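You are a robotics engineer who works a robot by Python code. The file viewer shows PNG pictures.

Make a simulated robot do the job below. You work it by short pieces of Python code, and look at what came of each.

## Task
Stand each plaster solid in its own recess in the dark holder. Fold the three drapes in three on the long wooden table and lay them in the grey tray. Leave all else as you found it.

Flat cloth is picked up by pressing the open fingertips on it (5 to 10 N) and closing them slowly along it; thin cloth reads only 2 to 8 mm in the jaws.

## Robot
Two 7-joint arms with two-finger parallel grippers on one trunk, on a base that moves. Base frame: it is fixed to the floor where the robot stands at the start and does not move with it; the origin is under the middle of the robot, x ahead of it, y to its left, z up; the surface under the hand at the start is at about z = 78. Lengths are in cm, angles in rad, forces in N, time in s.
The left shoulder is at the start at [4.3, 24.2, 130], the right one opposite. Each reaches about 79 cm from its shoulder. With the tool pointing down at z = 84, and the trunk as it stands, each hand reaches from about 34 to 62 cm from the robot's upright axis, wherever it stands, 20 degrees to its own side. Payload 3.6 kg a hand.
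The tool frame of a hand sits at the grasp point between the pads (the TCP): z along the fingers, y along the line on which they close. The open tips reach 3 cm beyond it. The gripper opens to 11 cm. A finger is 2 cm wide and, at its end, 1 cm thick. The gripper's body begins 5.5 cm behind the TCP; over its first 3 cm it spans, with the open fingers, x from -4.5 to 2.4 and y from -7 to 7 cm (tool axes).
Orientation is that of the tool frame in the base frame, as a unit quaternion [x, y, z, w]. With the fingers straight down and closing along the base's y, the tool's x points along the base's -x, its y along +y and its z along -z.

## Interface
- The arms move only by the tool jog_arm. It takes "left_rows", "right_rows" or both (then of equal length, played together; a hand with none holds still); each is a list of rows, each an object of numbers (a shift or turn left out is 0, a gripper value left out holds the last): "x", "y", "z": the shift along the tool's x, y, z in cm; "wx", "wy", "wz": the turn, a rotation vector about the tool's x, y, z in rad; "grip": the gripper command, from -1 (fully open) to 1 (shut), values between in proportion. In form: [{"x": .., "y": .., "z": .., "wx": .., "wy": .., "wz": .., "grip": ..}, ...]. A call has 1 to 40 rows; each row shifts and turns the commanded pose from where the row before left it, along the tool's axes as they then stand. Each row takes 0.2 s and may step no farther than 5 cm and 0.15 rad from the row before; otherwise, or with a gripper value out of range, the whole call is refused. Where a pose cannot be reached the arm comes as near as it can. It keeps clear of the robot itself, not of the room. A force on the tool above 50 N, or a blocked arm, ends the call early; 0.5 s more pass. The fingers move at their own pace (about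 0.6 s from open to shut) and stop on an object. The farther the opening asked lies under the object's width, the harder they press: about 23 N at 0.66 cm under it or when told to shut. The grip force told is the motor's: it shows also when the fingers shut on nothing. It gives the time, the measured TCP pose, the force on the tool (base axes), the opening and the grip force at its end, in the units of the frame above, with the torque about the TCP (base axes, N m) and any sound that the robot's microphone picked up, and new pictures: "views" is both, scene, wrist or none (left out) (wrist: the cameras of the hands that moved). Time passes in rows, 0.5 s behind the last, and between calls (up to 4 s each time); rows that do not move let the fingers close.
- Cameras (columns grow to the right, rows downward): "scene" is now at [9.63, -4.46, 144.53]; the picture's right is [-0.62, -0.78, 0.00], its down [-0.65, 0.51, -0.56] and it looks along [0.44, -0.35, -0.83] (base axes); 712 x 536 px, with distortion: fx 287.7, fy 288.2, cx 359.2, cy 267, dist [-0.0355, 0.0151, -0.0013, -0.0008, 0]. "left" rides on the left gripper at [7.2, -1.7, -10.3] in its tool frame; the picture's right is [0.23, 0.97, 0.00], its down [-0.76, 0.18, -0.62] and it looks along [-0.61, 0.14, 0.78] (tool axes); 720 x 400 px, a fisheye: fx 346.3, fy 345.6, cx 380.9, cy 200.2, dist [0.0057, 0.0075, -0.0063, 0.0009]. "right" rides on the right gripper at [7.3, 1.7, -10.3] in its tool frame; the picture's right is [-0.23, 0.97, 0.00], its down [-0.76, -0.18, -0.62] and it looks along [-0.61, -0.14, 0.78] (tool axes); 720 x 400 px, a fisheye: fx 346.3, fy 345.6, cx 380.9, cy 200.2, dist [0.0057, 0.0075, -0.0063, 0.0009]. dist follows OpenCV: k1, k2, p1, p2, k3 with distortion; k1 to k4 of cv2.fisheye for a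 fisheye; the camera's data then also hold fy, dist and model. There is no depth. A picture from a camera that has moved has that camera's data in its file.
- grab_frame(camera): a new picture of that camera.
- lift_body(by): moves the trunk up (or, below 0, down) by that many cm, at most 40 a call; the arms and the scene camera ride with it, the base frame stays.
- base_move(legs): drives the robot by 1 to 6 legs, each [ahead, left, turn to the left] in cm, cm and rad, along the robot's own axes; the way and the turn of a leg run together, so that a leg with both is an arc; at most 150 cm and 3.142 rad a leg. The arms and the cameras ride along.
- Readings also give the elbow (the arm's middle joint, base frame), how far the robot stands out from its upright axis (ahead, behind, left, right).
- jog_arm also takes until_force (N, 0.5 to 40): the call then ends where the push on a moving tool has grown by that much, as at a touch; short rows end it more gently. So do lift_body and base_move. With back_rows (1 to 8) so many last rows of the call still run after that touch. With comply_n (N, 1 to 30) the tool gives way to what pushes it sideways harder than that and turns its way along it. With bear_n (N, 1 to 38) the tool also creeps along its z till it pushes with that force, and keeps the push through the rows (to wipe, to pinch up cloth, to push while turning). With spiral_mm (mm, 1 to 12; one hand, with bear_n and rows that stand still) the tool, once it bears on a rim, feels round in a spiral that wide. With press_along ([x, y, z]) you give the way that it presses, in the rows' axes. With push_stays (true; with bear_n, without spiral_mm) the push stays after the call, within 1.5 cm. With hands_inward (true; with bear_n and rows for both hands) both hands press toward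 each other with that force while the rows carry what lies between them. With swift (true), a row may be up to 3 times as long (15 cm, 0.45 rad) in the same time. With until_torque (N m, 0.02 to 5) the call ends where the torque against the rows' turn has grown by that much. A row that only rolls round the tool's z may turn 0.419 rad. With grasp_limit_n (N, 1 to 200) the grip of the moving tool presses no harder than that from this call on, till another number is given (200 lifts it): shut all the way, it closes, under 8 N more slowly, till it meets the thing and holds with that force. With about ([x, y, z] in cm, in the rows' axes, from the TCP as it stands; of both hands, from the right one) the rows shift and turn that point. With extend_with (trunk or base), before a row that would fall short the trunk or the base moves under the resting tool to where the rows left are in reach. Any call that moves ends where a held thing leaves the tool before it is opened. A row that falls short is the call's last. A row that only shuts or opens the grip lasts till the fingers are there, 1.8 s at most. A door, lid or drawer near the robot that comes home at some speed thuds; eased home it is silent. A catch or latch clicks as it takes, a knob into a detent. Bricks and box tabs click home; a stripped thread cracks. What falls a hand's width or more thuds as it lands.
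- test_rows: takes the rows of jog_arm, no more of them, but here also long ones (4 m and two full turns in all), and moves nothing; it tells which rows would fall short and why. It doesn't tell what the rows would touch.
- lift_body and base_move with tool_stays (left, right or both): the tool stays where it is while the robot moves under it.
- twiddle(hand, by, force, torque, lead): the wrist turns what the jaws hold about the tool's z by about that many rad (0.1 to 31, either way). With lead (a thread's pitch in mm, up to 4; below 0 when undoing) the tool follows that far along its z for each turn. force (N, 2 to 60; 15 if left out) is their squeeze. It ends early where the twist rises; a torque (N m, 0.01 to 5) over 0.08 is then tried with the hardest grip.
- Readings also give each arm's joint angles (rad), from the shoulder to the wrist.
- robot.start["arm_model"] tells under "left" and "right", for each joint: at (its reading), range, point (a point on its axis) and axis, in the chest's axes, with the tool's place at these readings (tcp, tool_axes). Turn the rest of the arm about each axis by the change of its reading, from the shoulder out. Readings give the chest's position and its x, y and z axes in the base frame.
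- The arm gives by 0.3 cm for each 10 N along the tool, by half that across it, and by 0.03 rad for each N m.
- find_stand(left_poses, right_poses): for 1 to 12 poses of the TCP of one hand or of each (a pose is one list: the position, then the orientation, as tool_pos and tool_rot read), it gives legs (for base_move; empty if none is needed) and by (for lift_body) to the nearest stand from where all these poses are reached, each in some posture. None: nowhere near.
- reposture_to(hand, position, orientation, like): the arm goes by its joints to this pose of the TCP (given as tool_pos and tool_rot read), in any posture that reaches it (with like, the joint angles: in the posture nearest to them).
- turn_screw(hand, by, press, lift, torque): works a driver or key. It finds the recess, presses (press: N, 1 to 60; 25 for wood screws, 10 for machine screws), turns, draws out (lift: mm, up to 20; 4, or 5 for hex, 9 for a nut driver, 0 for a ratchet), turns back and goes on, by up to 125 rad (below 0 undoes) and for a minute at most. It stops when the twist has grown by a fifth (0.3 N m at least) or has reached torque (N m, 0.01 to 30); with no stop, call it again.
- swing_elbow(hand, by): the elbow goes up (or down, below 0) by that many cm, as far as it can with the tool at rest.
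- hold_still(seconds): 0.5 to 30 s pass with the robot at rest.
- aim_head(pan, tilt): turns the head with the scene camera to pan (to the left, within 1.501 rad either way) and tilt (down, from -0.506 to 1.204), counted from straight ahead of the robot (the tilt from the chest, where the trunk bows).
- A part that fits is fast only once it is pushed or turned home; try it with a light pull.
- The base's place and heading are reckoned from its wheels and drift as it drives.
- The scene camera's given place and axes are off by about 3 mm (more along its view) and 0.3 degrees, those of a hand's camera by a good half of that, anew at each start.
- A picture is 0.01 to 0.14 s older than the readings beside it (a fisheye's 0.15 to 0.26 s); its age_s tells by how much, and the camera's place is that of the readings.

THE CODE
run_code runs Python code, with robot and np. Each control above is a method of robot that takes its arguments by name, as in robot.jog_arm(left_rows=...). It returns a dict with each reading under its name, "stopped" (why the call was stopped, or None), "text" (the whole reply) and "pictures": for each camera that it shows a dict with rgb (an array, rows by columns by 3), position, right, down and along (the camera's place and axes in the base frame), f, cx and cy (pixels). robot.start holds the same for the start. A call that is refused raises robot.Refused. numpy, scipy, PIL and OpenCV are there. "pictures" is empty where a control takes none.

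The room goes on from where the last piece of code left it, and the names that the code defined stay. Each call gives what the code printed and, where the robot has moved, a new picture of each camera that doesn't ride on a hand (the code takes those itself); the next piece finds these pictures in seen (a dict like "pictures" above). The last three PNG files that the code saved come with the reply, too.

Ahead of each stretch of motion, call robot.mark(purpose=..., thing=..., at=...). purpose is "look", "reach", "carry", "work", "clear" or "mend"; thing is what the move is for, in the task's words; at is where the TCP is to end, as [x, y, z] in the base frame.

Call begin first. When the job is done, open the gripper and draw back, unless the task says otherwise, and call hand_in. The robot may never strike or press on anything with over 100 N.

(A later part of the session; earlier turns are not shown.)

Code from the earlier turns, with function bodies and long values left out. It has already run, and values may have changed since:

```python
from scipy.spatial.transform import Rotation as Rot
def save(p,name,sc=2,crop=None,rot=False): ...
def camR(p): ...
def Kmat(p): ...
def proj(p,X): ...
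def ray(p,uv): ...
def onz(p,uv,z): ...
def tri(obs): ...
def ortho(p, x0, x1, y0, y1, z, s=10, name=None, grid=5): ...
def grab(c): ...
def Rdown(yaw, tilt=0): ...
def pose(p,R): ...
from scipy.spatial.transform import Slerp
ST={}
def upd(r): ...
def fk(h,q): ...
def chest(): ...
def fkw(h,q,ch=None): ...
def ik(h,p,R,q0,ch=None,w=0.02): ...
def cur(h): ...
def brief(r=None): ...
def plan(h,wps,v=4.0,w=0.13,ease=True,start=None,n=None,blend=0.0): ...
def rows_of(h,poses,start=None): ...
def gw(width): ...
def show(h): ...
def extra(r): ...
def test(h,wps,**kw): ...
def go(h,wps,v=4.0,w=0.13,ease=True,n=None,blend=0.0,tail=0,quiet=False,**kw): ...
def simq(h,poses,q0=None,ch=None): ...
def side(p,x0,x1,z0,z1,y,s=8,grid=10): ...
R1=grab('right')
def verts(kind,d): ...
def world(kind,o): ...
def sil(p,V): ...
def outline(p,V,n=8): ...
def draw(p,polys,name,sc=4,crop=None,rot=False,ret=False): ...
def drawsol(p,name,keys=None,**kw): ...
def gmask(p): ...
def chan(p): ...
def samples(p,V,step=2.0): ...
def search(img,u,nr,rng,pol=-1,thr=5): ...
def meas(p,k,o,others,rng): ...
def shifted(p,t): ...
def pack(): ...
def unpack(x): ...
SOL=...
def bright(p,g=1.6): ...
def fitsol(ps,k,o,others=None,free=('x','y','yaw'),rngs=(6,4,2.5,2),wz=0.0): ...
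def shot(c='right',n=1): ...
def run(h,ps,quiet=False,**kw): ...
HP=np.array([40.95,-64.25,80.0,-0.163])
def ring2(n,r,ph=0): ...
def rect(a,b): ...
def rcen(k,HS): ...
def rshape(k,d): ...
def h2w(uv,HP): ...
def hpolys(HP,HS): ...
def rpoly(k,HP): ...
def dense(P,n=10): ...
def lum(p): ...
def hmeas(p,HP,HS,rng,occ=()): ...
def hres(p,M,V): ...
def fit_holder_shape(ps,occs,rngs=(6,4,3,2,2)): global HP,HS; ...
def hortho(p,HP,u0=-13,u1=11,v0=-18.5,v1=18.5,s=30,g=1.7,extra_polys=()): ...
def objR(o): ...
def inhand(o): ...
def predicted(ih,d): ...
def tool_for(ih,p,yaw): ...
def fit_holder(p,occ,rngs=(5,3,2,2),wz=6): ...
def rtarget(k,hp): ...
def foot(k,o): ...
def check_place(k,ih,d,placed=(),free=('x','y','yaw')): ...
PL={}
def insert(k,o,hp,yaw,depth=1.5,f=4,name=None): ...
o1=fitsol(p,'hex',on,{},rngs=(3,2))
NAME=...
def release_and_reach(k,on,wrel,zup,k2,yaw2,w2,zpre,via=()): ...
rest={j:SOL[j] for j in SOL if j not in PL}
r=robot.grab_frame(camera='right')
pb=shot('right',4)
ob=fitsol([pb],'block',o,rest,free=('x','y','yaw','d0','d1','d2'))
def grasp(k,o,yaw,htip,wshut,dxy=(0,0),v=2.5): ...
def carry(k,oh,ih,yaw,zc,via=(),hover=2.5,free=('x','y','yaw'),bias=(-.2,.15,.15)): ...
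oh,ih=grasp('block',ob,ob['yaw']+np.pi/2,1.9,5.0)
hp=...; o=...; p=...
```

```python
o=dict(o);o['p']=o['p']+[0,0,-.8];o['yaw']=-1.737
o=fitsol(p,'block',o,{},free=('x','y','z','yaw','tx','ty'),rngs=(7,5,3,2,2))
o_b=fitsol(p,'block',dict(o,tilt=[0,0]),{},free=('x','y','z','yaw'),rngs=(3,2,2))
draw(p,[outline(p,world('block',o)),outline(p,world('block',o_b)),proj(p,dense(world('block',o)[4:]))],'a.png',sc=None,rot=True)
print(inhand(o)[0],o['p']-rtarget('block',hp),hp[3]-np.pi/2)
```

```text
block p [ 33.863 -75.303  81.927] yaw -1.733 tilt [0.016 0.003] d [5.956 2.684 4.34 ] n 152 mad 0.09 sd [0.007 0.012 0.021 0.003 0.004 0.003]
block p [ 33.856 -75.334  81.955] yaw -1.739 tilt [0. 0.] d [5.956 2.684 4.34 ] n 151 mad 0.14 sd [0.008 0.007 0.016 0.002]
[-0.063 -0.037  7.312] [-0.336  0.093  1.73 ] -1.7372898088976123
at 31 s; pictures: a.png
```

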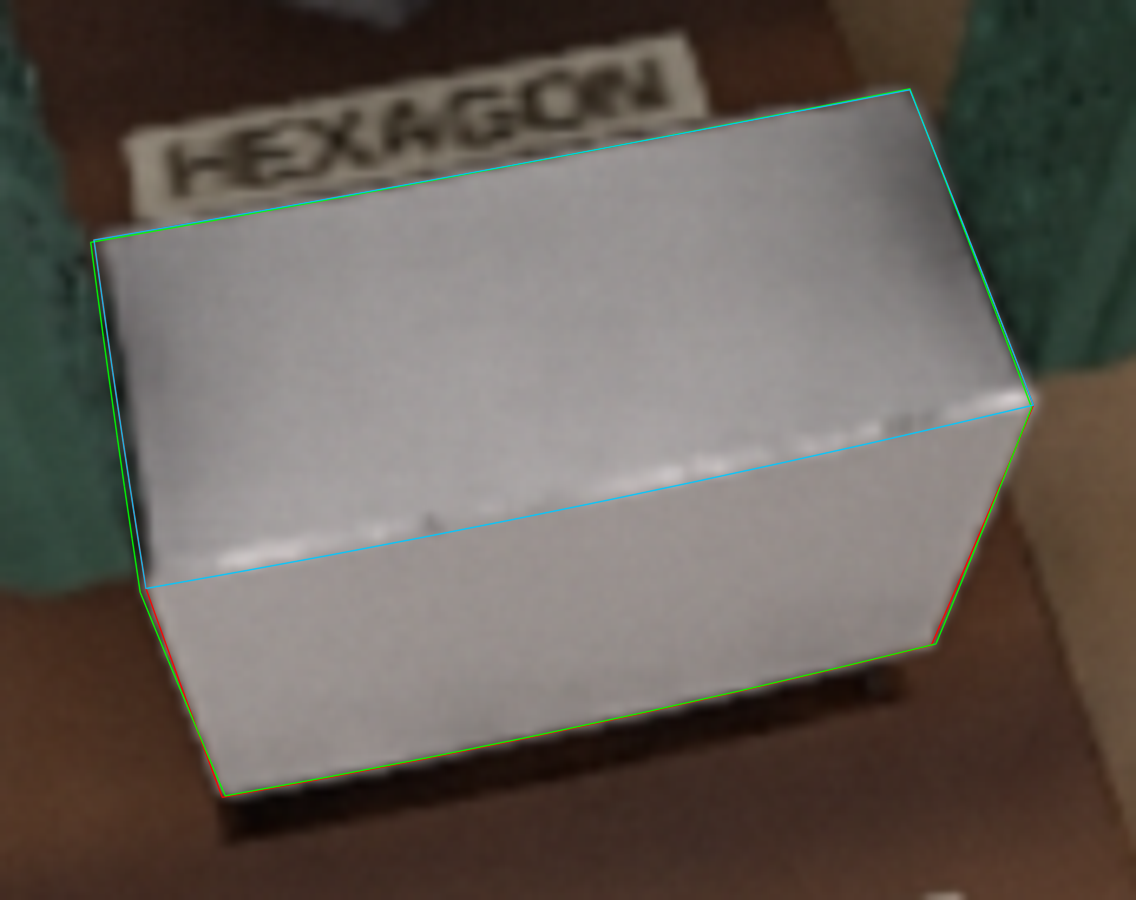

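```python
o=dict(o_b);o['p']=o_b['p']+[0,0.015,0]
on=insert('block',o,hp,hp[3]-np.pi/2,depth=1.3,f=3,name=NAME['block'])
p=shot('right',3)
o1=fitsol(p,'block',on,{},free=('x','y','z','yaw','tx','ty'),rngs=(4,3,2))
hp1=fit_holder(p,[outline(p,world('block',o1)),outline(p,world('hex',PL['hex']))]);print(o1['p']-rtarget('block',hp1))
save(p,'a.png',2,rot=True)
```

```text
t 33.8 stop None right pos [34.2, -75.31, 86.48] rot [0.082, 0.997, -0.001, -0.001] F [1.0, -0.3, -0.1] T [-0.02, -0.1, -0.04] w 5.72 gf 22.3 q [0.63, 2.016, -1.812, 1.723, 2.367, -0.447, -0.119] elb [23.5, -68.3, 131.5] chest [4.74, -18.04, 122.55]
  >> right joints allow a turn about the tool's z of: [3.491, -3.316]
base below top by 1.00174364123815 xy err [0.035 0.01 ]
block p [ 34.391 -75.409  79.235] yaw -1.739 tilt [-0.002 -0.051] d [5.956 2.684 4.34 ] n 150 mad 0.13 sd [0.009 0.02  0.029 0.004 0.007 0.003]
holder [ 40.925 -63.959  80.283  -0.168] delta [ 0.017  0.032  0.11  -0.001] n 412 mad 0.37
[ 0.24  -0.132 -1.048]
at 34 s; pictures: scene, a.png
```

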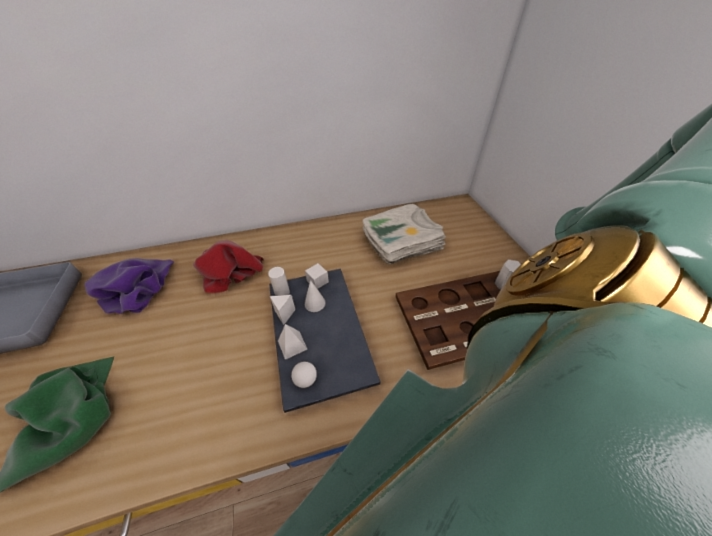

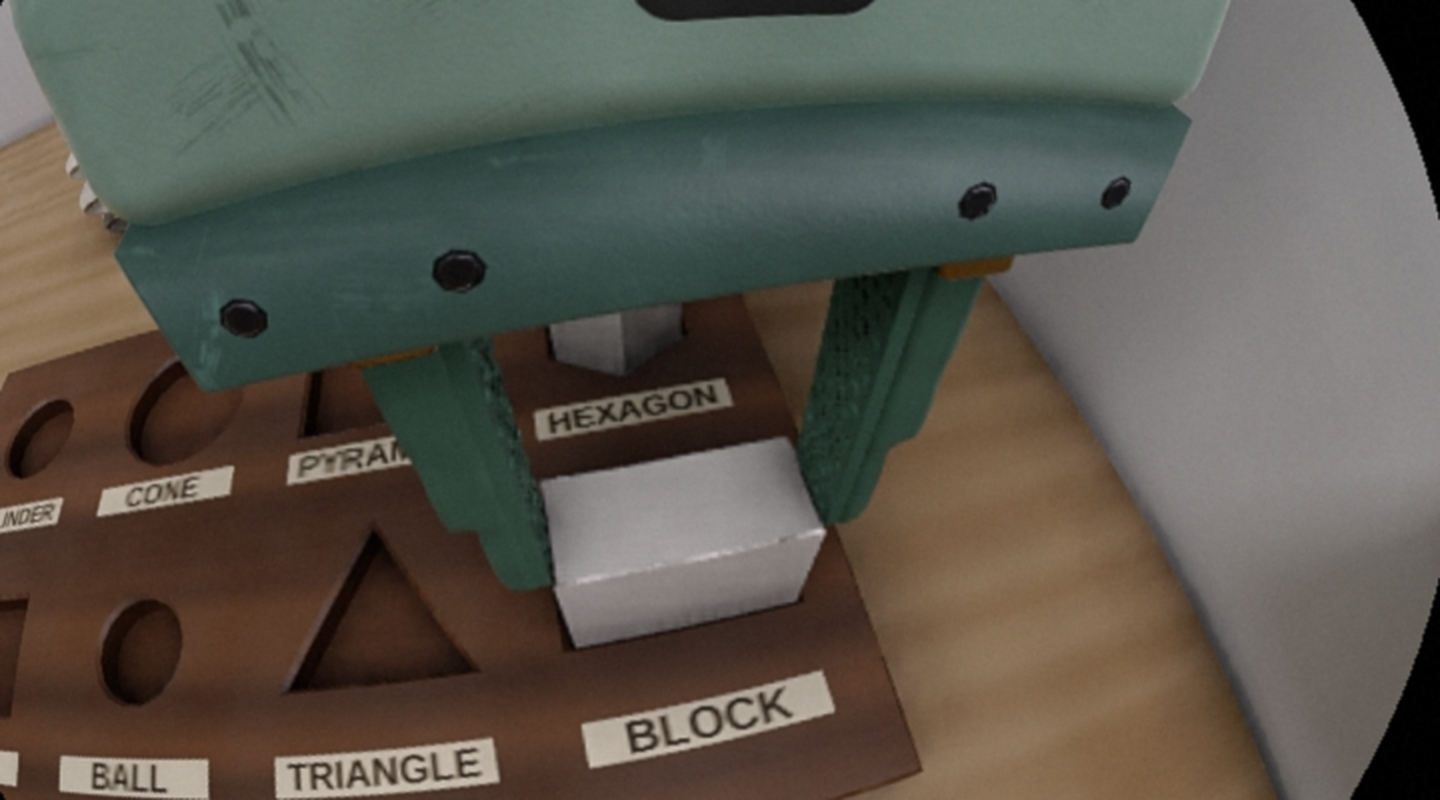

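```python
def release_and_reach(k,on,wrel,zup,k2,yaw2,w2,zpre,htip,via=(),ztrav=None):
    p0,R0_=cur('right');o=SOL[k2];T=np.r_[o['p'][:2],zpre];R2_=Rdown(yaw2);ztrav=ztrav or max(zup+.5,zpre+1.5)
    d=T-p0;d[2]=0;d/=np.linalg.norm(d)
    def mkwp(p0):
        wp=[[np.r_[p0[:2],zup],None,None],[np.r_[p0[:2],zup+1.0]+d*4,None,None]]+[[np.array(v,float),None,None] for v in via]+[[np.r_[T[:2],ztrav]-d*4,R2_,gw(w2)],[T,R2_,gw(w2)]]
        P=np.array([w[0] for w in wp]);cum=np.r_[0,np.cumsum(np.linalg.norm(np.diff(P[1:-1],axis=0),axis=1))];sl=Slerp([0,cum[-1]],Rot.concatenate([R0_,R2_]))
        for i,c in enumerate(cum): wp[1+i][1]=sl(c)
        return wp
    ps=plan('right',mkwp(p0),blend=.5);G=np.r_[T[:2],o['p'][2]+htip+2.7]
    ps+=plan('right',[(G,R2_)],v=2.5,start=ps[-1][:2])
    t=robot.test_rows(right_rows=rows_of('right',ps))['text']
    if 'every row' not in t: print(len(ps),t);return None
    PL[k]=on
    robot.mark(purpose='clear',thing=NAME[k],at=[p0[0],p0[1],zup])
    run('right',[(p0-[0,0,.05],R0_,gw(wrel))],quiet=True)
    robot.mark(purpose='reach',thing=NAME[k2],at=list(G))
    go('right',mkwp(cur('right')[0]),blend=.5)
    p=shot('right',4);rest={j:SOL[j] for j in SOL if j not in PL}
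    o=fitsol(p,k2,SOL[k2],rest,rngs=(8,5,3,2))
    draw(p,[outline(p,world(k2,o))]+[outline(p,world(j,SOL[j])) for j in rest if j!=k2],'a.png',sc=2,crop=(0,0,720,400),rot=True)
    return p,o
def grasp(k,o,yaw,htip,wshut,dxy=(0,0),v=2.5):
    SOL[k]=o;T=np.r_[o['p'][:2]+np.array(dxy),o['p'][2]+htip+3];R=Rdown(yaw);p0,_=cur('right')
    ps=plan('right',[(np.r_[T[:2],p0[2]-1.5],R),(T,R)],v=v)+[(T,R,gw(wshut))]
    t=robot.test_rows(right_rows=rows_of('right',ps))['text'];assert 'every row' in t,t
    robot.mark(purpose='reach',thing=NAME[k],at=list(T))
    r=run('right',ps);assert ST['right_grip_force']>10 and ST['stopped'] is None
    p=shot('right',4);rest={j:SOL[j] for j in SOL if j not in PL}
    oh=fitsol(p,k,o,rest,rngs=(5,3,2));ih=inhand(oh);print('inhand',ih[0])
    draw(p,[outline(p,world(k,oh))],'c.png',sc=1.5,crop=(0,0,720,400),rot=True)
    return oh,ih
on=dict(o1,p=rtarget('block',hp1)-[0,0,.9],tilt=[0,0])
res=release_and_reach('block',on,7.2,89.5,'pyr',SOL['pyr']['yaw'],6.4,92,2.3,via=[(41,-52,93)])
```

```text
22 right hand would fall short: row 9, 10, 11, 12, 13, 14, 15, 16 (row 9: joint 2, 5 at its end (1 is at the shoulder); short by 3.0 cm and 0.017 rad; another posture of the arm reaches the last pose; with extend_with the robot looks for a place from which the rows are in reach)
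at 34 s; pictures: scene
```

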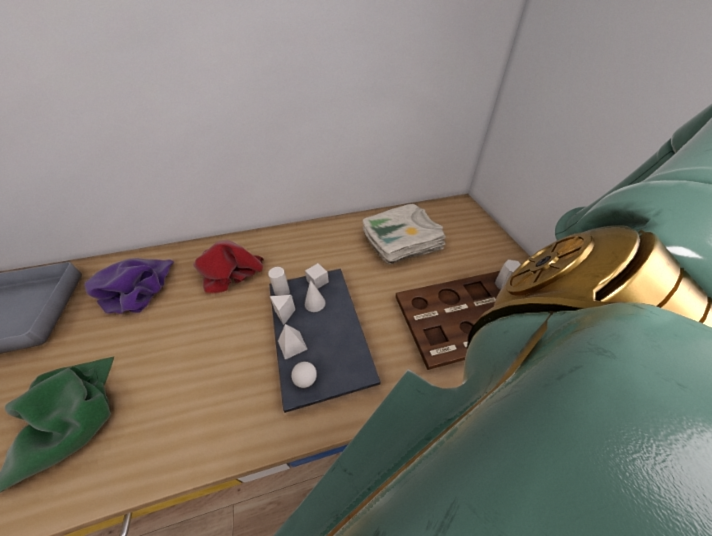

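```python
p0,R0_=cur('right');o=SOL['pyr'];T=np.r_[o['p'][:2],92];G=np.r_[T[:2],84.3];R2_=Rdown(o['yaw'])
def tst(wp,**kw):
    ps=plan('right',wp,blend=.5,**kw);ps+=plan('right',[(G,R2_)],v=2.5,start=ps[-1][:2])
    print(len(ps),robot.test_rows(right_rows=rows_of('right',ps))['text'][:170])
for via in ([[38,-68,91],[50,-52,93],[52,-30,93.5]],[[36,-70,91],[46,-55,93],[50,-26,93.5]],[[36,-70,94],[44,-52,98],[50,-26,96]],[[36,-68,90],[42,-52,90],[49,-26,92.5]],[[37,-70,93],[55,-55,95],[55,-38,96],[51,-24,94]]):
    for v in (4,2.5):
        tst([(np.r_[p0[:2],89.5],None)]+[(x,None) for x in via]+[(T,R2_)],v=v)
```

```text
23 every row is in reach
33 every row is in reach
23 every row is in reach
32 every row is in reach
23 every row is in reach
33 every row is in reach
23 every row is in reach
31 every row is in reach
25 every row is in reach
35 every row is in reach
at 34 s; pictures: scene
```

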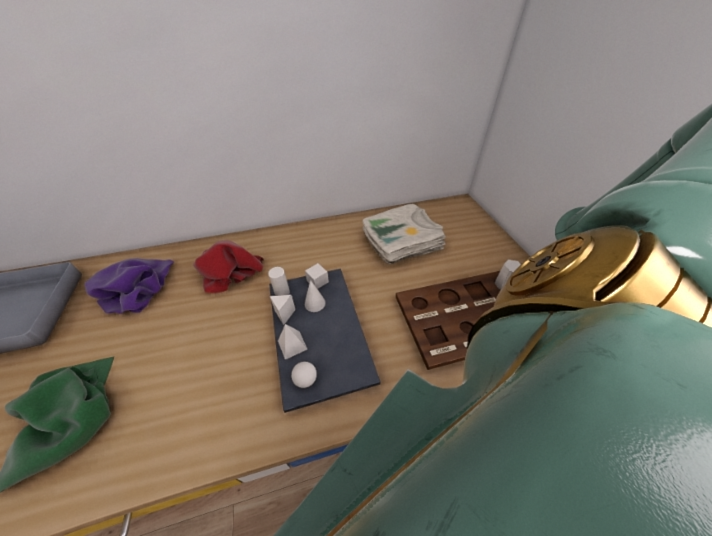

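```python
res=release_and_reach('block',on,7.2,89.5,'pyr',SOL['pyr']['yaw'],6.4,92,2.3,via=[(47,-55,93)])
if res:
    p,o=res
    o2=fitsol([p],'pyr',o,{},free=('x','y','yaw','d0','d1'))
```

```text
23 right hand would fall short: row 20, 21, 22, 23 (row 20: joint 1, 2 at its end (1 is at the shoulder); short by 1.4 cm and 0.0 rad; another posture of the arm reaches the last pose; with extend_with the robot looks for a place from which the rows are in reach)
at 34 s; pictures: scene
```

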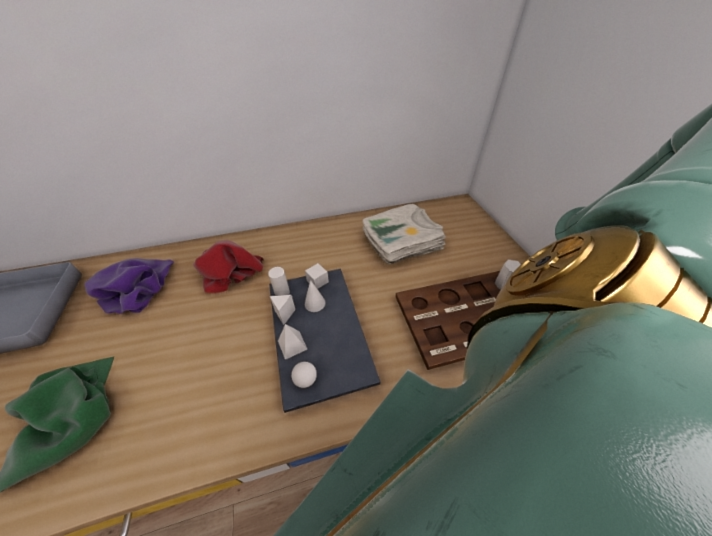

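```python
def release(k,on,wrel,zup):
    p0,R0_=cur('right');PL[k]=on
    robot.mark(purpose='clear',thing=NAME[k],at=[p0[0],p0[1],zup])
    run('right',[(p0-[0,0,.05],R0_,gw(wrel))],quiet=True)
def reach(k2,yaw2,w2,zpre,htip,zup,vias,ztrav=None,v=4):
    p0,R0_=cur('right');o=SOL[k2];T=np.r_[o['p'][:2],zpre];R2_=Rdown(yaw2);ztrav=ztrav or max(zup+.5,zpre+1.5)
    G=np.r_[T[:2],o['p'][2]+htip+2.7];ok=None
    for via in vias:
        d=T-(np.array(via[-1]) if via else p0);d[2]=0;d/=np.linalg.norm(d)
        wp=[[np.r_[p0[:2],zup],None,None]]+[[np.array(x,float),None,None] for x in via]+[[np.r_[T[:2],ztrav]-d*4,R2_,gw(w2)],[T,R2_,gw(w2)]]
        P=np.array([w[0] for w in wp]);cum=np.r_[0,np.cumsum(np.linalg.norm(np.diff(P[:-1],axis=0),axis=1))];sl=Slerp([0,cum[-1]],Rot.concatenate([R0_,R2_]))
        for i,c in enumerate(cum): wp[i][1]=sl(c)
        ps=plan('right',wp,blend=.5,v=v);ps2=ps+plan('right',[(G,R2_),(G-[0,0,3],R2_),([41,-20,80],R2_)],v=4,start=ps[-1][:2],ease=False)
        t=robot.test_rows(right_rows=rows_of('right',ps2[:40]))['text']
        if 'every row' in t: ok=ps;break
        print(via,len(ps),t[:150])
    if ok is None: return None
    robot.mark(purpose='reach',thing=NAME[k2],at=list(G))
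    run('right',ok)
    p=shot('right',4);rest={j:SOL[j] for j in SOL if j not in PL}
    o=fitsol(p,k2,SOL[k2],rest,rngs=(8,5,3,2))
    draw(p,[outline(p,world(k2,o))]+[outline(p,world(j,SOL[j])) for j in rest if j!=k2],'a.png',sc=2,crop=(0,0,720,400),rot=True)
    return p,o
release('block',on,7.2,89.5)
res=reach('pyr',SOL['pyr']['yaw'],6.4,92,2.3,89.5,[[[36,-70,91],[46,-55,93]],[[36,-68,90],[42,-52,90]],[[38,-68,91],[50,-52,93],[52,-30,93.5]],[[36,-70,94],[44,-52,98]],[[36,-68,90],[43,-55,89],[46,-42,90]]])
if res:
    p,o=res
    o2=fitsol([p],'pyr',o,{},free=('x','y','yaw','d0','d1'))
```

```text
>> right joints allow a turn about the tool's z of: [3.491, -3.316]
[[36, -70, 91], [46, -55, 93]] 18 right hand would fall short: row 19, 20, 21, 22, 23 (row 19: joint 1, 2 at its end (1 is at the shoulder); short by 2.1 cm and 0.0 rad; another postur
[[36, -68, 90], [42, -52, 90]] 17 right hand would fall short: row 9, 10, 11, 12, 13, 14, 15, 16, 17, 21, 22 (row 9: joint 2, 5 at its end (1 is at the shoulder); short by 1.2 cm and 0
[[38, -68, 91], [50, -52, 93], [52, -30, 93.5]] 18 right hand would fall short: row 19, 20, 21, 22, 23 (row 19: joint 1, 2 at its end (1 is at the shoulder); short by 2.0 cm and 0.0 rad; another postur
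[[36, -70, 94], [44, -52, 98]] 18 right hand would fall short: row 19, 20, 21, 22, 23 (row 19: joint 1, 2 at its end (1 is at the shoulder); short by 2.0 cm and 0.0 rad; another postur
[[36, -68, 90], [43, -55, 89], [46, -42, 90]] 17 right hand would fall short: row 18, 19, 20, 21, 22 (row 18: joint 1, 2 at its end (1 is at the shoulder); short by 2.0 cm and 0.0 rad; another postur
at 34 s; pictures: scene
```

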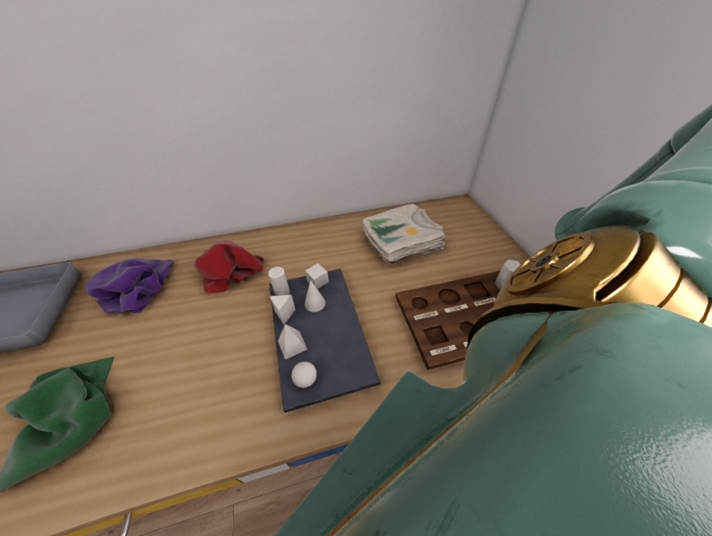

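```python
p0,R0_=cur('right');q0=np.array(ST['right_joint angles']);print(q0)
pl=p0+[0.5,1.5,8];ql,e=ik('right',pl,R0_,q0);print(ql,e)
T=np.r_[SOL['pyr']['p'][:2],94.5];R2_=Rdown(SOL['pyr']['yaw'])
for seed in([0.635,0.951,-0.695,2.2,1.93,-2.29,2.26],[1.0,0.9,-1.1,2.0,2.0,-2.0,2.0],[1.3,0.9,-1.4,2.0,2.0,-1.8,2.0]):
    qg,e=ik('right',T,R2_,np.array(seed));print(qg,e,fkw('right',qg)[2][3])
    for t in np.linspace(0,1,7):
        pp,RR,pts=fkw('right',ql+(qg-ql)*t);print('   ',pp,RR[:,2],pts[3])
```

```text
[ 0.632  2.016 -1.813  1.721  2.363 -0.447 -0.126]
[ 0.553  2.239 -1.636  1.882  2.403 -0.589 -0.053] 9.911763123470989e-06
[ 0.907  0.666 -0.85   1.919  1.992 -2.443  2.227] 1.926421141146645e-05 [ 41.911 -46.779 105.536]
    [ 34.71 -73.82  94.46] [-0.    -0.002 -1.   ] [ 20.889 -66.121 137.707]
    [ 36.853 -62.948  88.737] [-0.225  0.194 -0.955] [ 25.064 -68.071 130.923]
    [ 38.382 -53.207  86.109] [-0.412  0.217 -0.885] [ 29.363 -67.712 124.045]
    [ 40.332 -44.632  85.505] [-0.492  0.124 -0.862] [ 33.51  -65.1   117.643]
    [ 43.138 -36.526  86.519] [-0.433  0.01  -0.902] [ 37.192 -60.469 112.205]
    [ 46.527 -28.31   89.384] [-0.252 -0.042 -0.967] [ 40.092 -54.199 108.096]
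    [ 49.77  -20.071  94.5  ] [-0.  0. -1.] [ 41.911 -46.779 105.536]
[ 1.132  0.774 -1.155  1.919  1.931 -2.11   2.103] 9.06772460856386e-06 [ 44.169 -48.335 110.638]
    [ 34.71 -73.82  94.46] [-0.    -0.002 -1.   ] [ 20.889 -66.121 137.707]
    [ 36.878 -63.729  88.66 ] [-0.179  0.194 -0.965] [ 24.339 -68.211 131.133]
    [ 38.846 -54.19   85.814] [-0.339  0.247 -0.908] [ 28.421 -68.067 124.717]
    [ 41.121 -45.446  85.121] [-0.424  0.188 -0.886] [ 32.853 -65.73  119.054]
    [ 43.945 -37.118  86.22 ] [-0.394  0.083 -0.916] [ 37.253 -61.407 114.633]
    [ 47.072 -28.713  89.234] [-0.242  0.004 -0.97 ] [ 41.177 -55.454 111.783]
    [ 49.77  -20.071  94.5  ] [-0.  0. -1.] [ 44.169 -48.335 110.638]
[ 1.348  0.817 -1.433  1.919  1.916 -1.875  2.029] 4.265905365173646e-06 [ 45.519 -48.674 114.961]
    [ 34.71 -73.82  94.46] [-0.    -0.002 -1.   ] [ 20.889 -66.121 137.707]
    [ 36.767 -64.03   88.398] [-0.149  0.202 -0.968] [ 23.816 -68.371 131.049]
    [ 38.975 -54.375  85.373] [-0.292  0.28  -0.915] [ 27.81  -68.305 124.769]
    [ 41.459 -45.344  84.714] [-0.38   0.244 -0.892] [ 32.531 -65.984 119.585]
    [ 44.304 -36.845  86.008] [-0.37   0.144 -0.918] [ 37.467 -61.654 116.055]
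    [ 47.295 -28.513  89.213] [-0.239  0.044 -0.97 ] [ 42.007 -55.715 114.499]
    [ 49.77  -20.071  94.5  ] [-0.  0. -1.] [ 45.519 -48.674 114.961]
at 34 s; pictures: none, as the robot has not moved
```

```python
robot.mark(purpose='clear',thing=NAME['block'],at=[34.6,-74,90.5])
go('right',[(p0+[0,0,2],None),(p0+[.4,1.3,4],None)],v=3)
robot.mark(purpose='reach',thing=NAME['pyr'],at=[49.8,-20.1,84.6])
r=upd(robot.swing_elbow(hand='right',by=-22));show('right');extra(r)
```

```text
t 35.3 stop None right pos [34.61, -74.03, 90.36] rot [0.077, 0.997, -0.002, -0.001] F [-0.2, 0.1, 0.0] T [-0.02, -0.02, -0.01] w 7.23 gf 0.0 q [0.564, 2.128, -1.7, 1.829, 2.342, -0.499, -0.051] elb [22.5, -67.29, 134.79] chest [4.72, -18.04, 122.55]
  >> right joints allow a turn about the tool's z of: [3.491, -3.491]
t 37.6 stop None right pos [34.59, -74.06, 90.32] rot [0.079, 0.997, 0.002, -0.003] F [-0.1, -0.1, 0.0] T [0.01, -0.01, -0.01] w 7.23 gf 0.0 q [2.04, 2.463, -1.991, 1.819, 1.806, -1.765, 0.569] elb [6.8, -67.5, 113.49] chest [4.67, -18.06, 122.63]
at 38 s; pictures: scene
```

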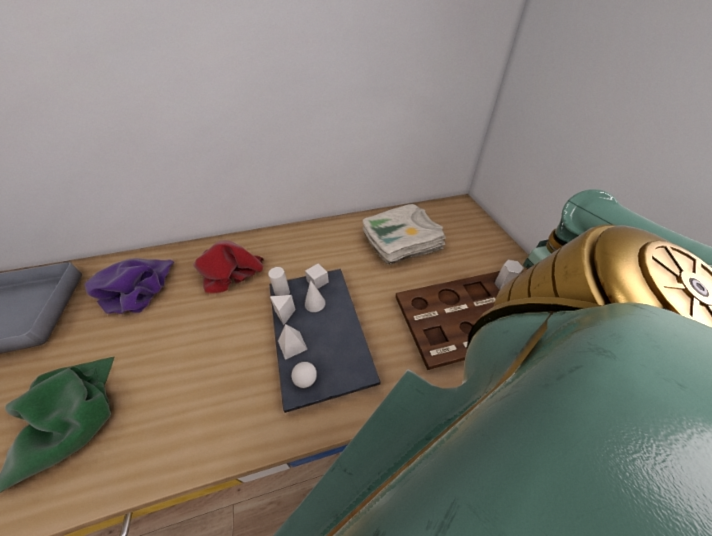

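```python
res=reach('pyr',SOL['pyr']['yaw'],6.4,92,2.3,90.5,[[[37,-67,92],[46,-52,93]],[[37,-67,92],[43,-52,93]],[[38,-68,92],[50,-52,93]],[[36,-70,94],[44,-52,98]],[[36,-68,90],[43,-55,89],[46,-42,90]]])
if res:
    p,o=res
    o2=fitsol([p],'pyr',o,{},free=('x','y','yaw','d0','d1'))
```

```text
t 41.4 stop None right pos [49.79, -19.99, 91.93] rot [-0.043, 0.999, -0.002, 0.0] F [0.0, -0.1, 0.0] T [0.01, 0.0, 0.0] w 6.53 gf 0.1 q [1.773, 0.74, -2.058, 1.89, 1.876, -1.354, 1.88] elb [47.22, -46.08, 123.11] chest [4.75, -18.01, 122.49]
  >> right joints allow a turn about the tool's z of: [1.222, -4.887]
pyr p [ 49.673 -19.958  79.3  ] yaw 0.068 tilt [0. 0.] d [5.274 8.784] n 146 mad 0.51 sd [0.008 0.008 0.004]
pyr p [ 49.682 -19.959  79.3  ] yaw 0.073 tilt [0. 0.] d [5.35  8.811] n 149 mad 0.07 sd [0.006 0.004 0.002 0.007 0.029]
at 41 s; pictures: scene, a.png
```

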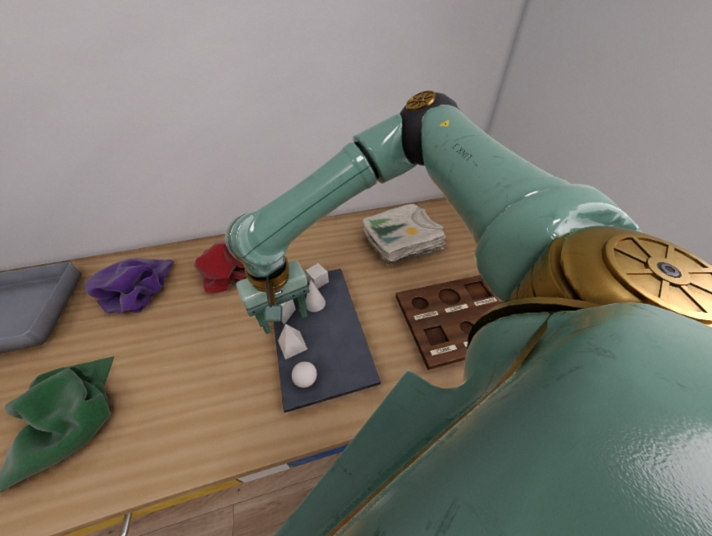

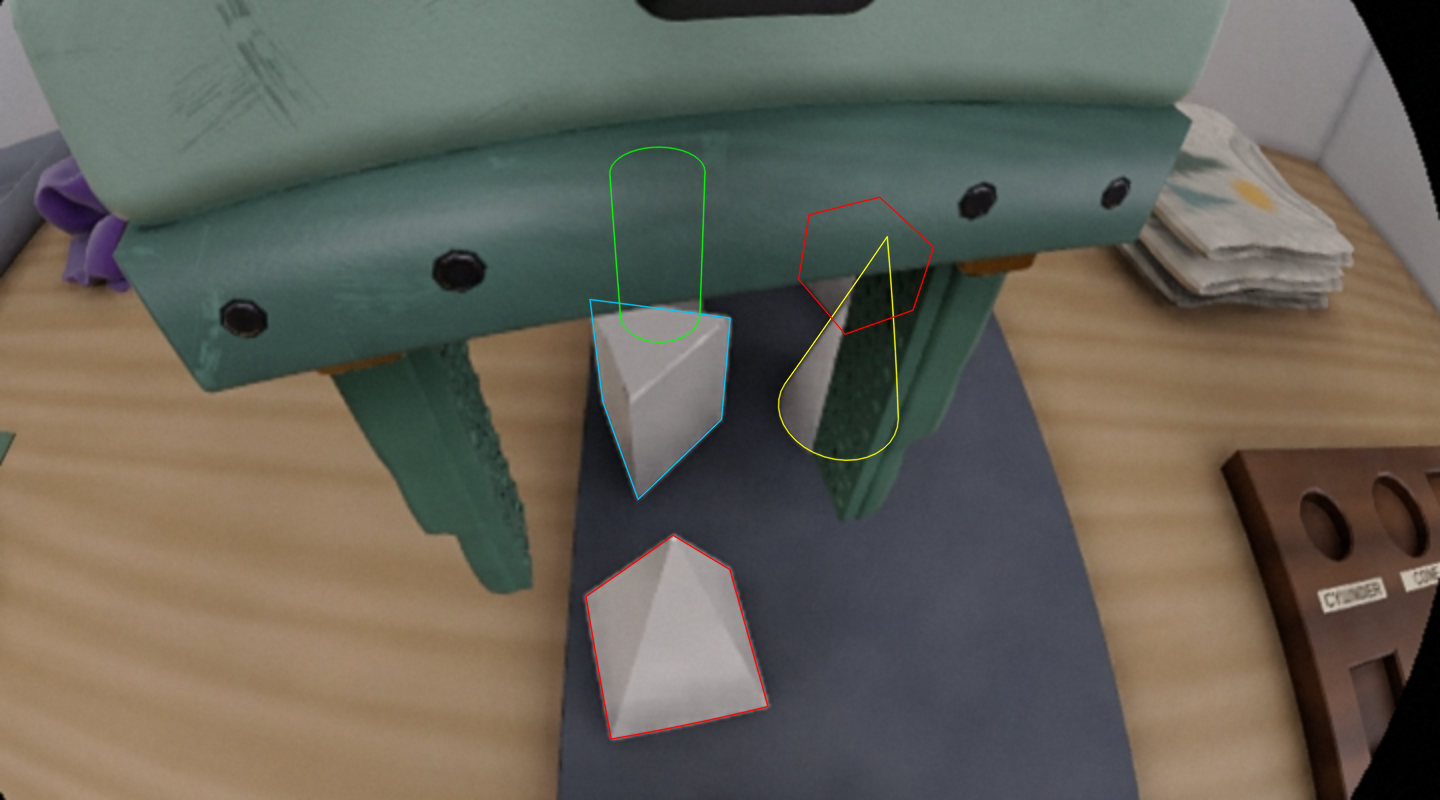

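```python
oh,ih=grasp('pyr',o2,o2['yaw'],2.3,2.9,dxy=(0,.08))
p0,_=cur('right')
robot.mark(purpose='carry',thing=NAME['pyr'],at=[45,-68.8,84.6])
go('right',[(p0+[0,-.1,2],None)],v=1.5)
p=shot('right',4);o3=fitsol(p,'pyr',predicted(ih,oh['d']),{},free=('x','y','z','yaw','tx','ty'),rngs=(5,3,2));print(inhand(o3)[0])
draw(p,[outline(p,world('pyr',o3))],'a.png',sc=2,crop=(0,0,720,400),rot=True);
```

```text
t 43.2 stop None right pos [49.73, -19.92, 84.61] rot [-0.039, 0.999, 0.001, 0.001] F [0.2, 1.1, 1.3] T [0.02, 0.06, -0.03] w 3.9 gf 22.3 q [1.597, 0.688, -2.07, 1.773, 1.705, -1.227, 1.854] elb [47.29, -44.59, 118.61] chest [4.75, -17.99, 122.49]
  >> right joints allow a turn about the tool's z of: [1.222, -4.887]
pyr p [ 49.767 -19.994  79.3  ] yaw 0.081 tilt [0. 0.] d [5.35  8.811] n 148 mad 0.36 sd [0.004 0.004 0.002]
inhand [-0.02  -0.087  5.31 ]
t 44.2 stop None right pos [49.71, -20.06, 86.59] rot [-0.039, 0.999, 0.001, 0.001] F [0.0, 0.1, -0.9] T [-0.02, 0.01, -0.01] w 3.9 gf 22.5 q [1.642, 0.71, -2.065, 1.817, 1.744, -1.264, 1.866] elb [47.3, -45.29, 119.81] chest [4.76, -18.0, 122.49]
  >> right joints allow a turn about the tool's z of: [1.222, -4.887]
pyr p [ 49.69  -20.179  81.397] yaw 0.075 tilt [0.    0.055] d [5.35  8.811] n 157 mad 0.12 sd [0.007 0.006 0.046 0.003 0.002 0.015]
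[ 0.04  -0.127  5.193]
at 44 s; pictures: scene, c.png, a.png
```

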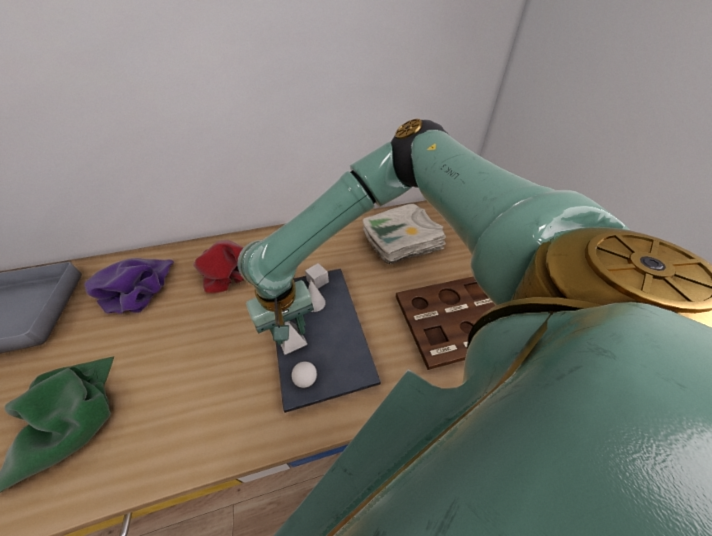

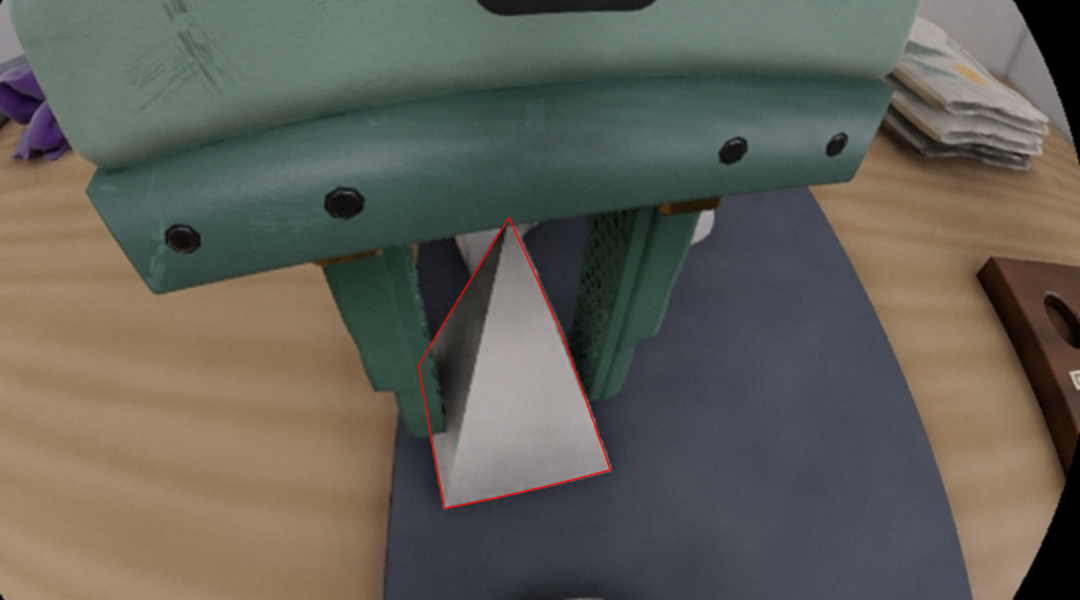

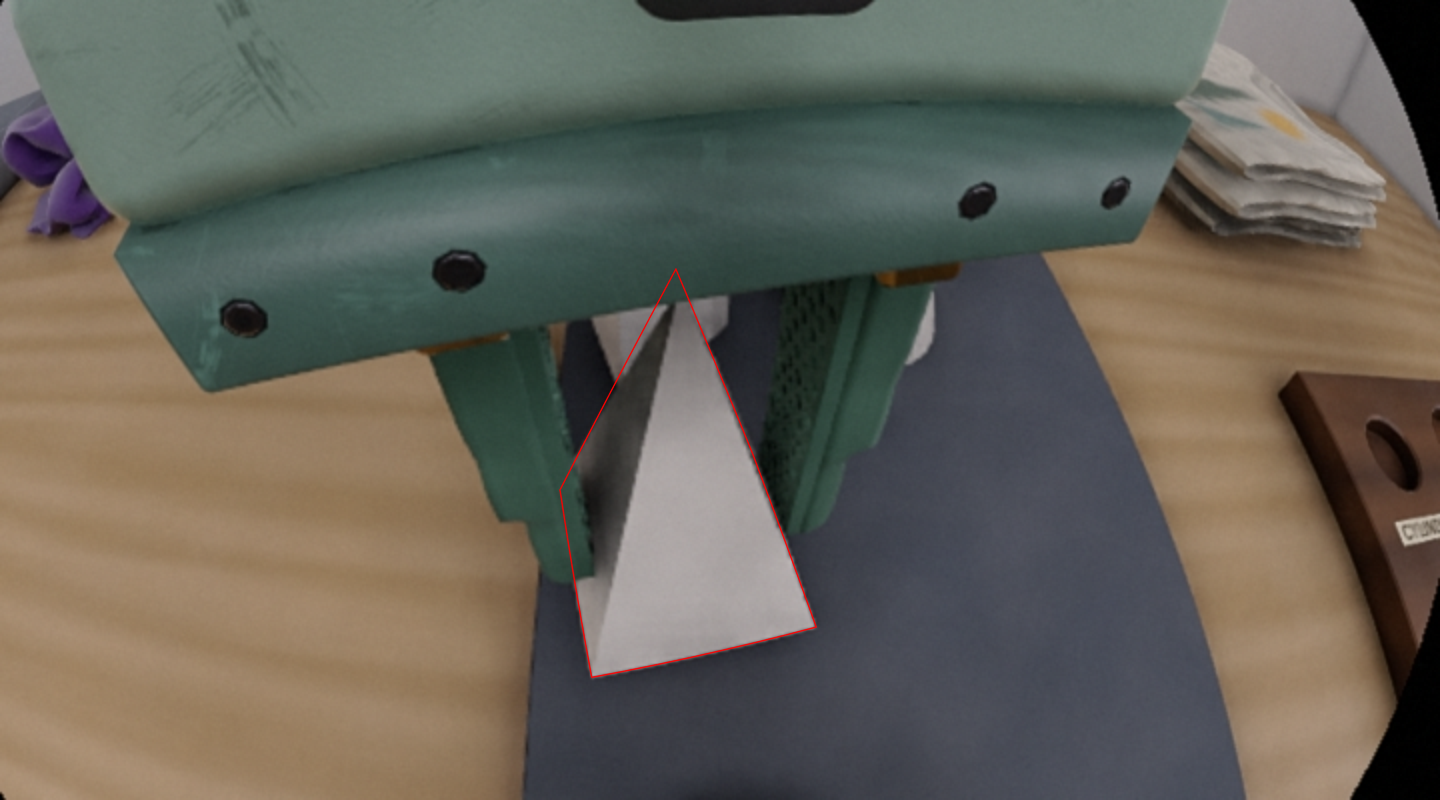

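```python
oh2=predicted(ih,oh['d'])
p,o,hp=carry('pyr',oh2,ih,HP[3],84,via=[(48.5,-40)],bias=(-.1,.1,.1))
```

```text
t 47.6 stop None right pos [44.77, -68.68, 88.13] rot [0.084, 0.996, 0.0, 0.0] F [0.2, -0.1, -0.7] T [0.01, 0.02, -0.01] w 3.9 gf 22.7 q [1.759, 2.019, -2.1, 1.728, 1.829, -1.321, 0.714] elb [18.8, -70.31, 120.02] chest [4.76, -18.03, 122.51]
  >> right joints allow a turn about the tool's z of: [2.269, -3.84]
pyr p [ 44.8   -68.791  82.82 ] yaw -0.162 tilt [-0.002  0.002] d [5.35  8.811] n 142 mad 0.37 sd [0.004 0.005 0.002]
holder [ 40.786 -63.955  80.118  -0.172] delta [-0.122  0.036 -0.055 -0.005] n 289 mad 0.40
target [ 44.807 -68.809  80.118] object-target [-0.007  0.019  2.702]
at 48 s; pictures: scene, a.png, b.png
```

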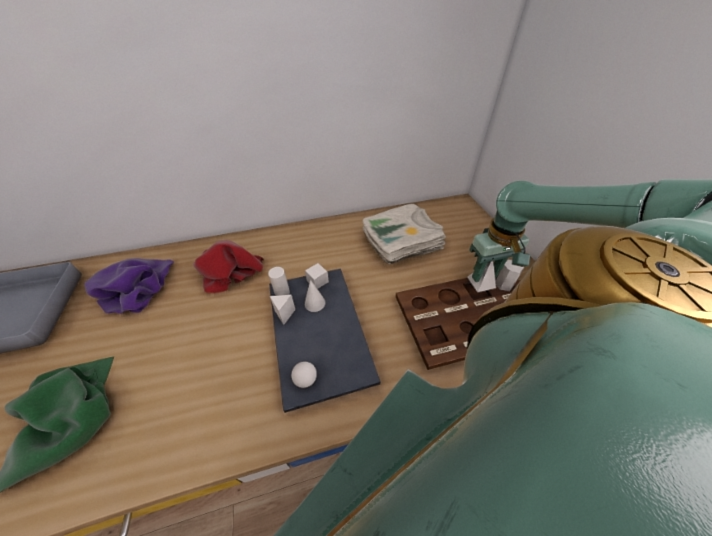

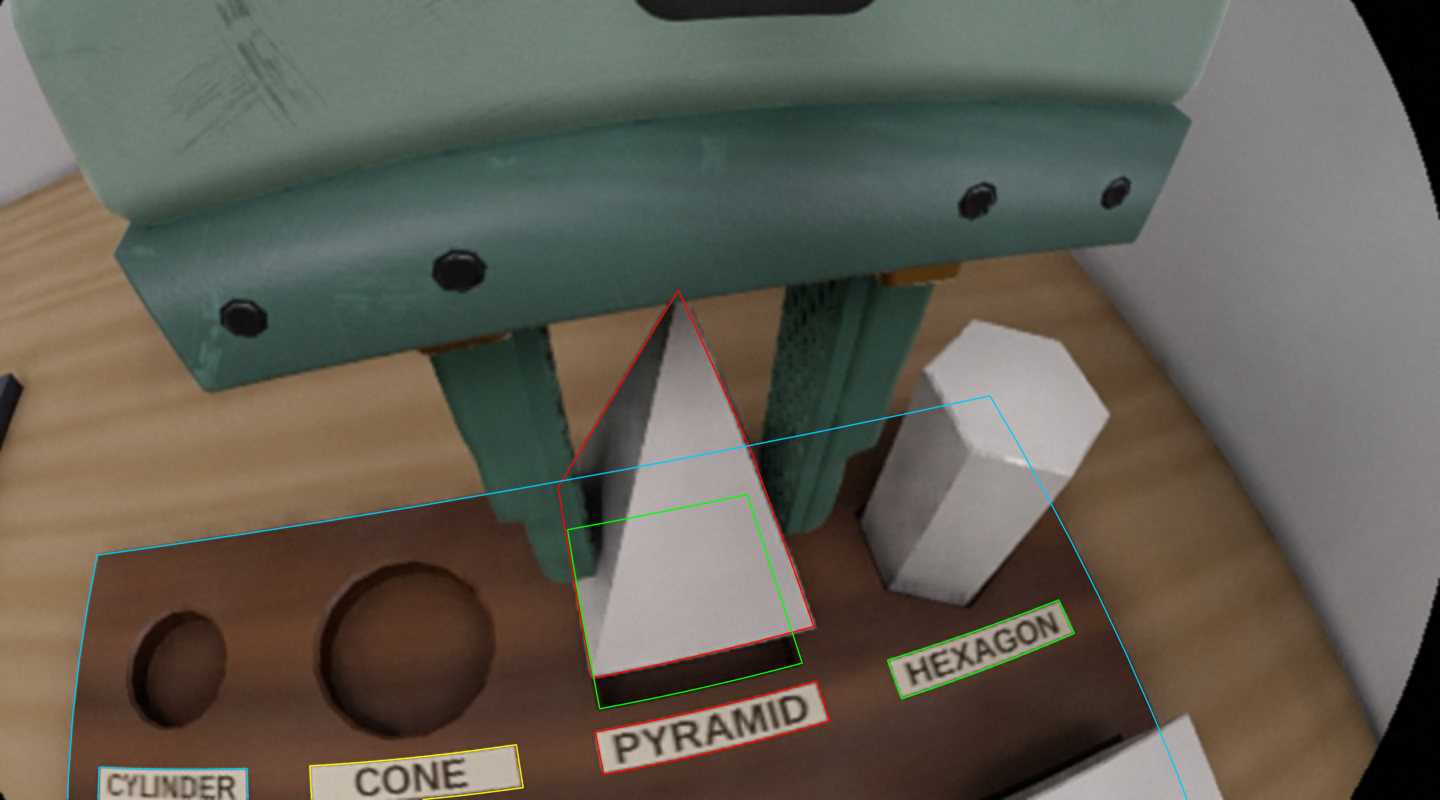

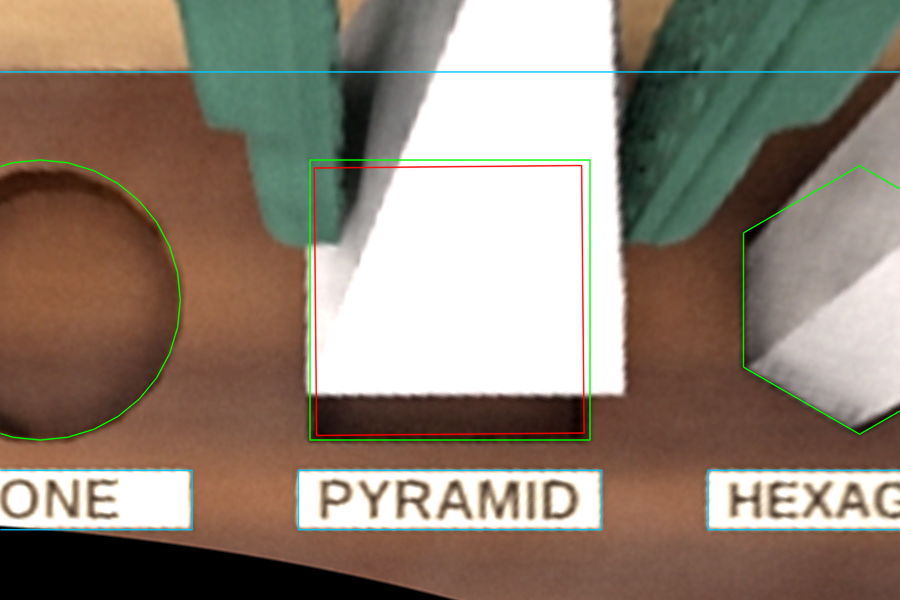

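```python
def seated(k,on):
    p=shot('right',3);hp1=fit_holder(p,[outline(p,world(k,on))]+[outline(p,world(j,PL[j])) for j in PL])
    d=on['p']-rtarget(k,hp1);print('rel',d);save(p,'c.png',1.5,rot=True);return d,hp1
on=insert('pyr',o,hp,hp[3]+.004,depth=1.4,f=3,name=NAME['pyr'])
d,hp1=seated('pyr',on)
if d[2]<-.5:
    release('pyr',on,5.6,92)
    res=reach('tri',SOL['tri']['yaw']-np.pi/6,6.0,91.5,2.2,92,[[[46.5,-60,93.5],[51,-30,94]],[[48,-60,93.5],[53,-30,94]],[[46,-60,95],[50,-40,96]]],ztrav=93.5)
    if res: p,o=res;o2=fitsol([p],'tri',o,{j:SOL[j] for j in SOL if j not in PL},free=('x','y','yaw','d0','d1'))
```

```text
t 50.6 stop stopped in row 12 (right hand): the force on the tool changed by as much as was asked; the commanded pose now lies on the row's line, as far along as the tool got right pos [44.85, -68.59, 84.7] rot [0.088, 0.996, 0.0, 0.002] F [1.4, -0.1, -1.0] T [0.01, -0.08, 0.03] w 3.9 gf 22.1 q [1.787, 1.963, -2.234, 1.669, 1.784, -1.18, 0.682] elb [20.39, -70.1, 119.39] chest [4.81, -18.02, 122.38]
  >> right joints allow a turn about the tool's z of: [2.269, -3.665]
  >> stopped in row 12 (right hand): the force on the tool changed by as much as was asked; the commanded pose now lies on the row's line, as far along as the tool got
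base below top by 0.7278055729812962 xy err [0.093 0.107]
holder [ 40.759 -63.868  80.182  -0.173] delta [-0.149  0.123  0.009 -0.006] n 350 mad 0.60
rel [ 0.128  0.025 -0.792]
  >> right joints allow a turn about the tool's z of: [2.269, -3.665]
t 55.1 stop None right pos [58.71, -20.4, 91.66] rot [-0.095, 0.995, 0.002, 0.0] F [-0.1, -0.2, 0.1] T [0.03, -0.01, 0.0] w 5.9 gf 0.1 q [1.581, 0.73, -1.785, 1.525, 1.95, -1.522, 1.501] elb [47.1, -45.7, 118.99] chest [4.75, -18.01, 122.47]
  >> right joints allow a turn about the tool's z of: [1.571, -4.538]
tri p [ 58.412 -20.459  79.3  ] yaw 0.712 tilt [0. 0.] d [5.109 5.924] n 150 mad 0.23 sd [0.005 0.005 0.002]
tri p [ 58.397 -20.447  79.3  ] yaw 0.710 tilt [0. 0.] d [5.147 5.965] n 152 mad 0.10 sd [0.015 0.006 0.002 0.021 0.043]
at 55 s; pictures: scene, c.png, a.png
```

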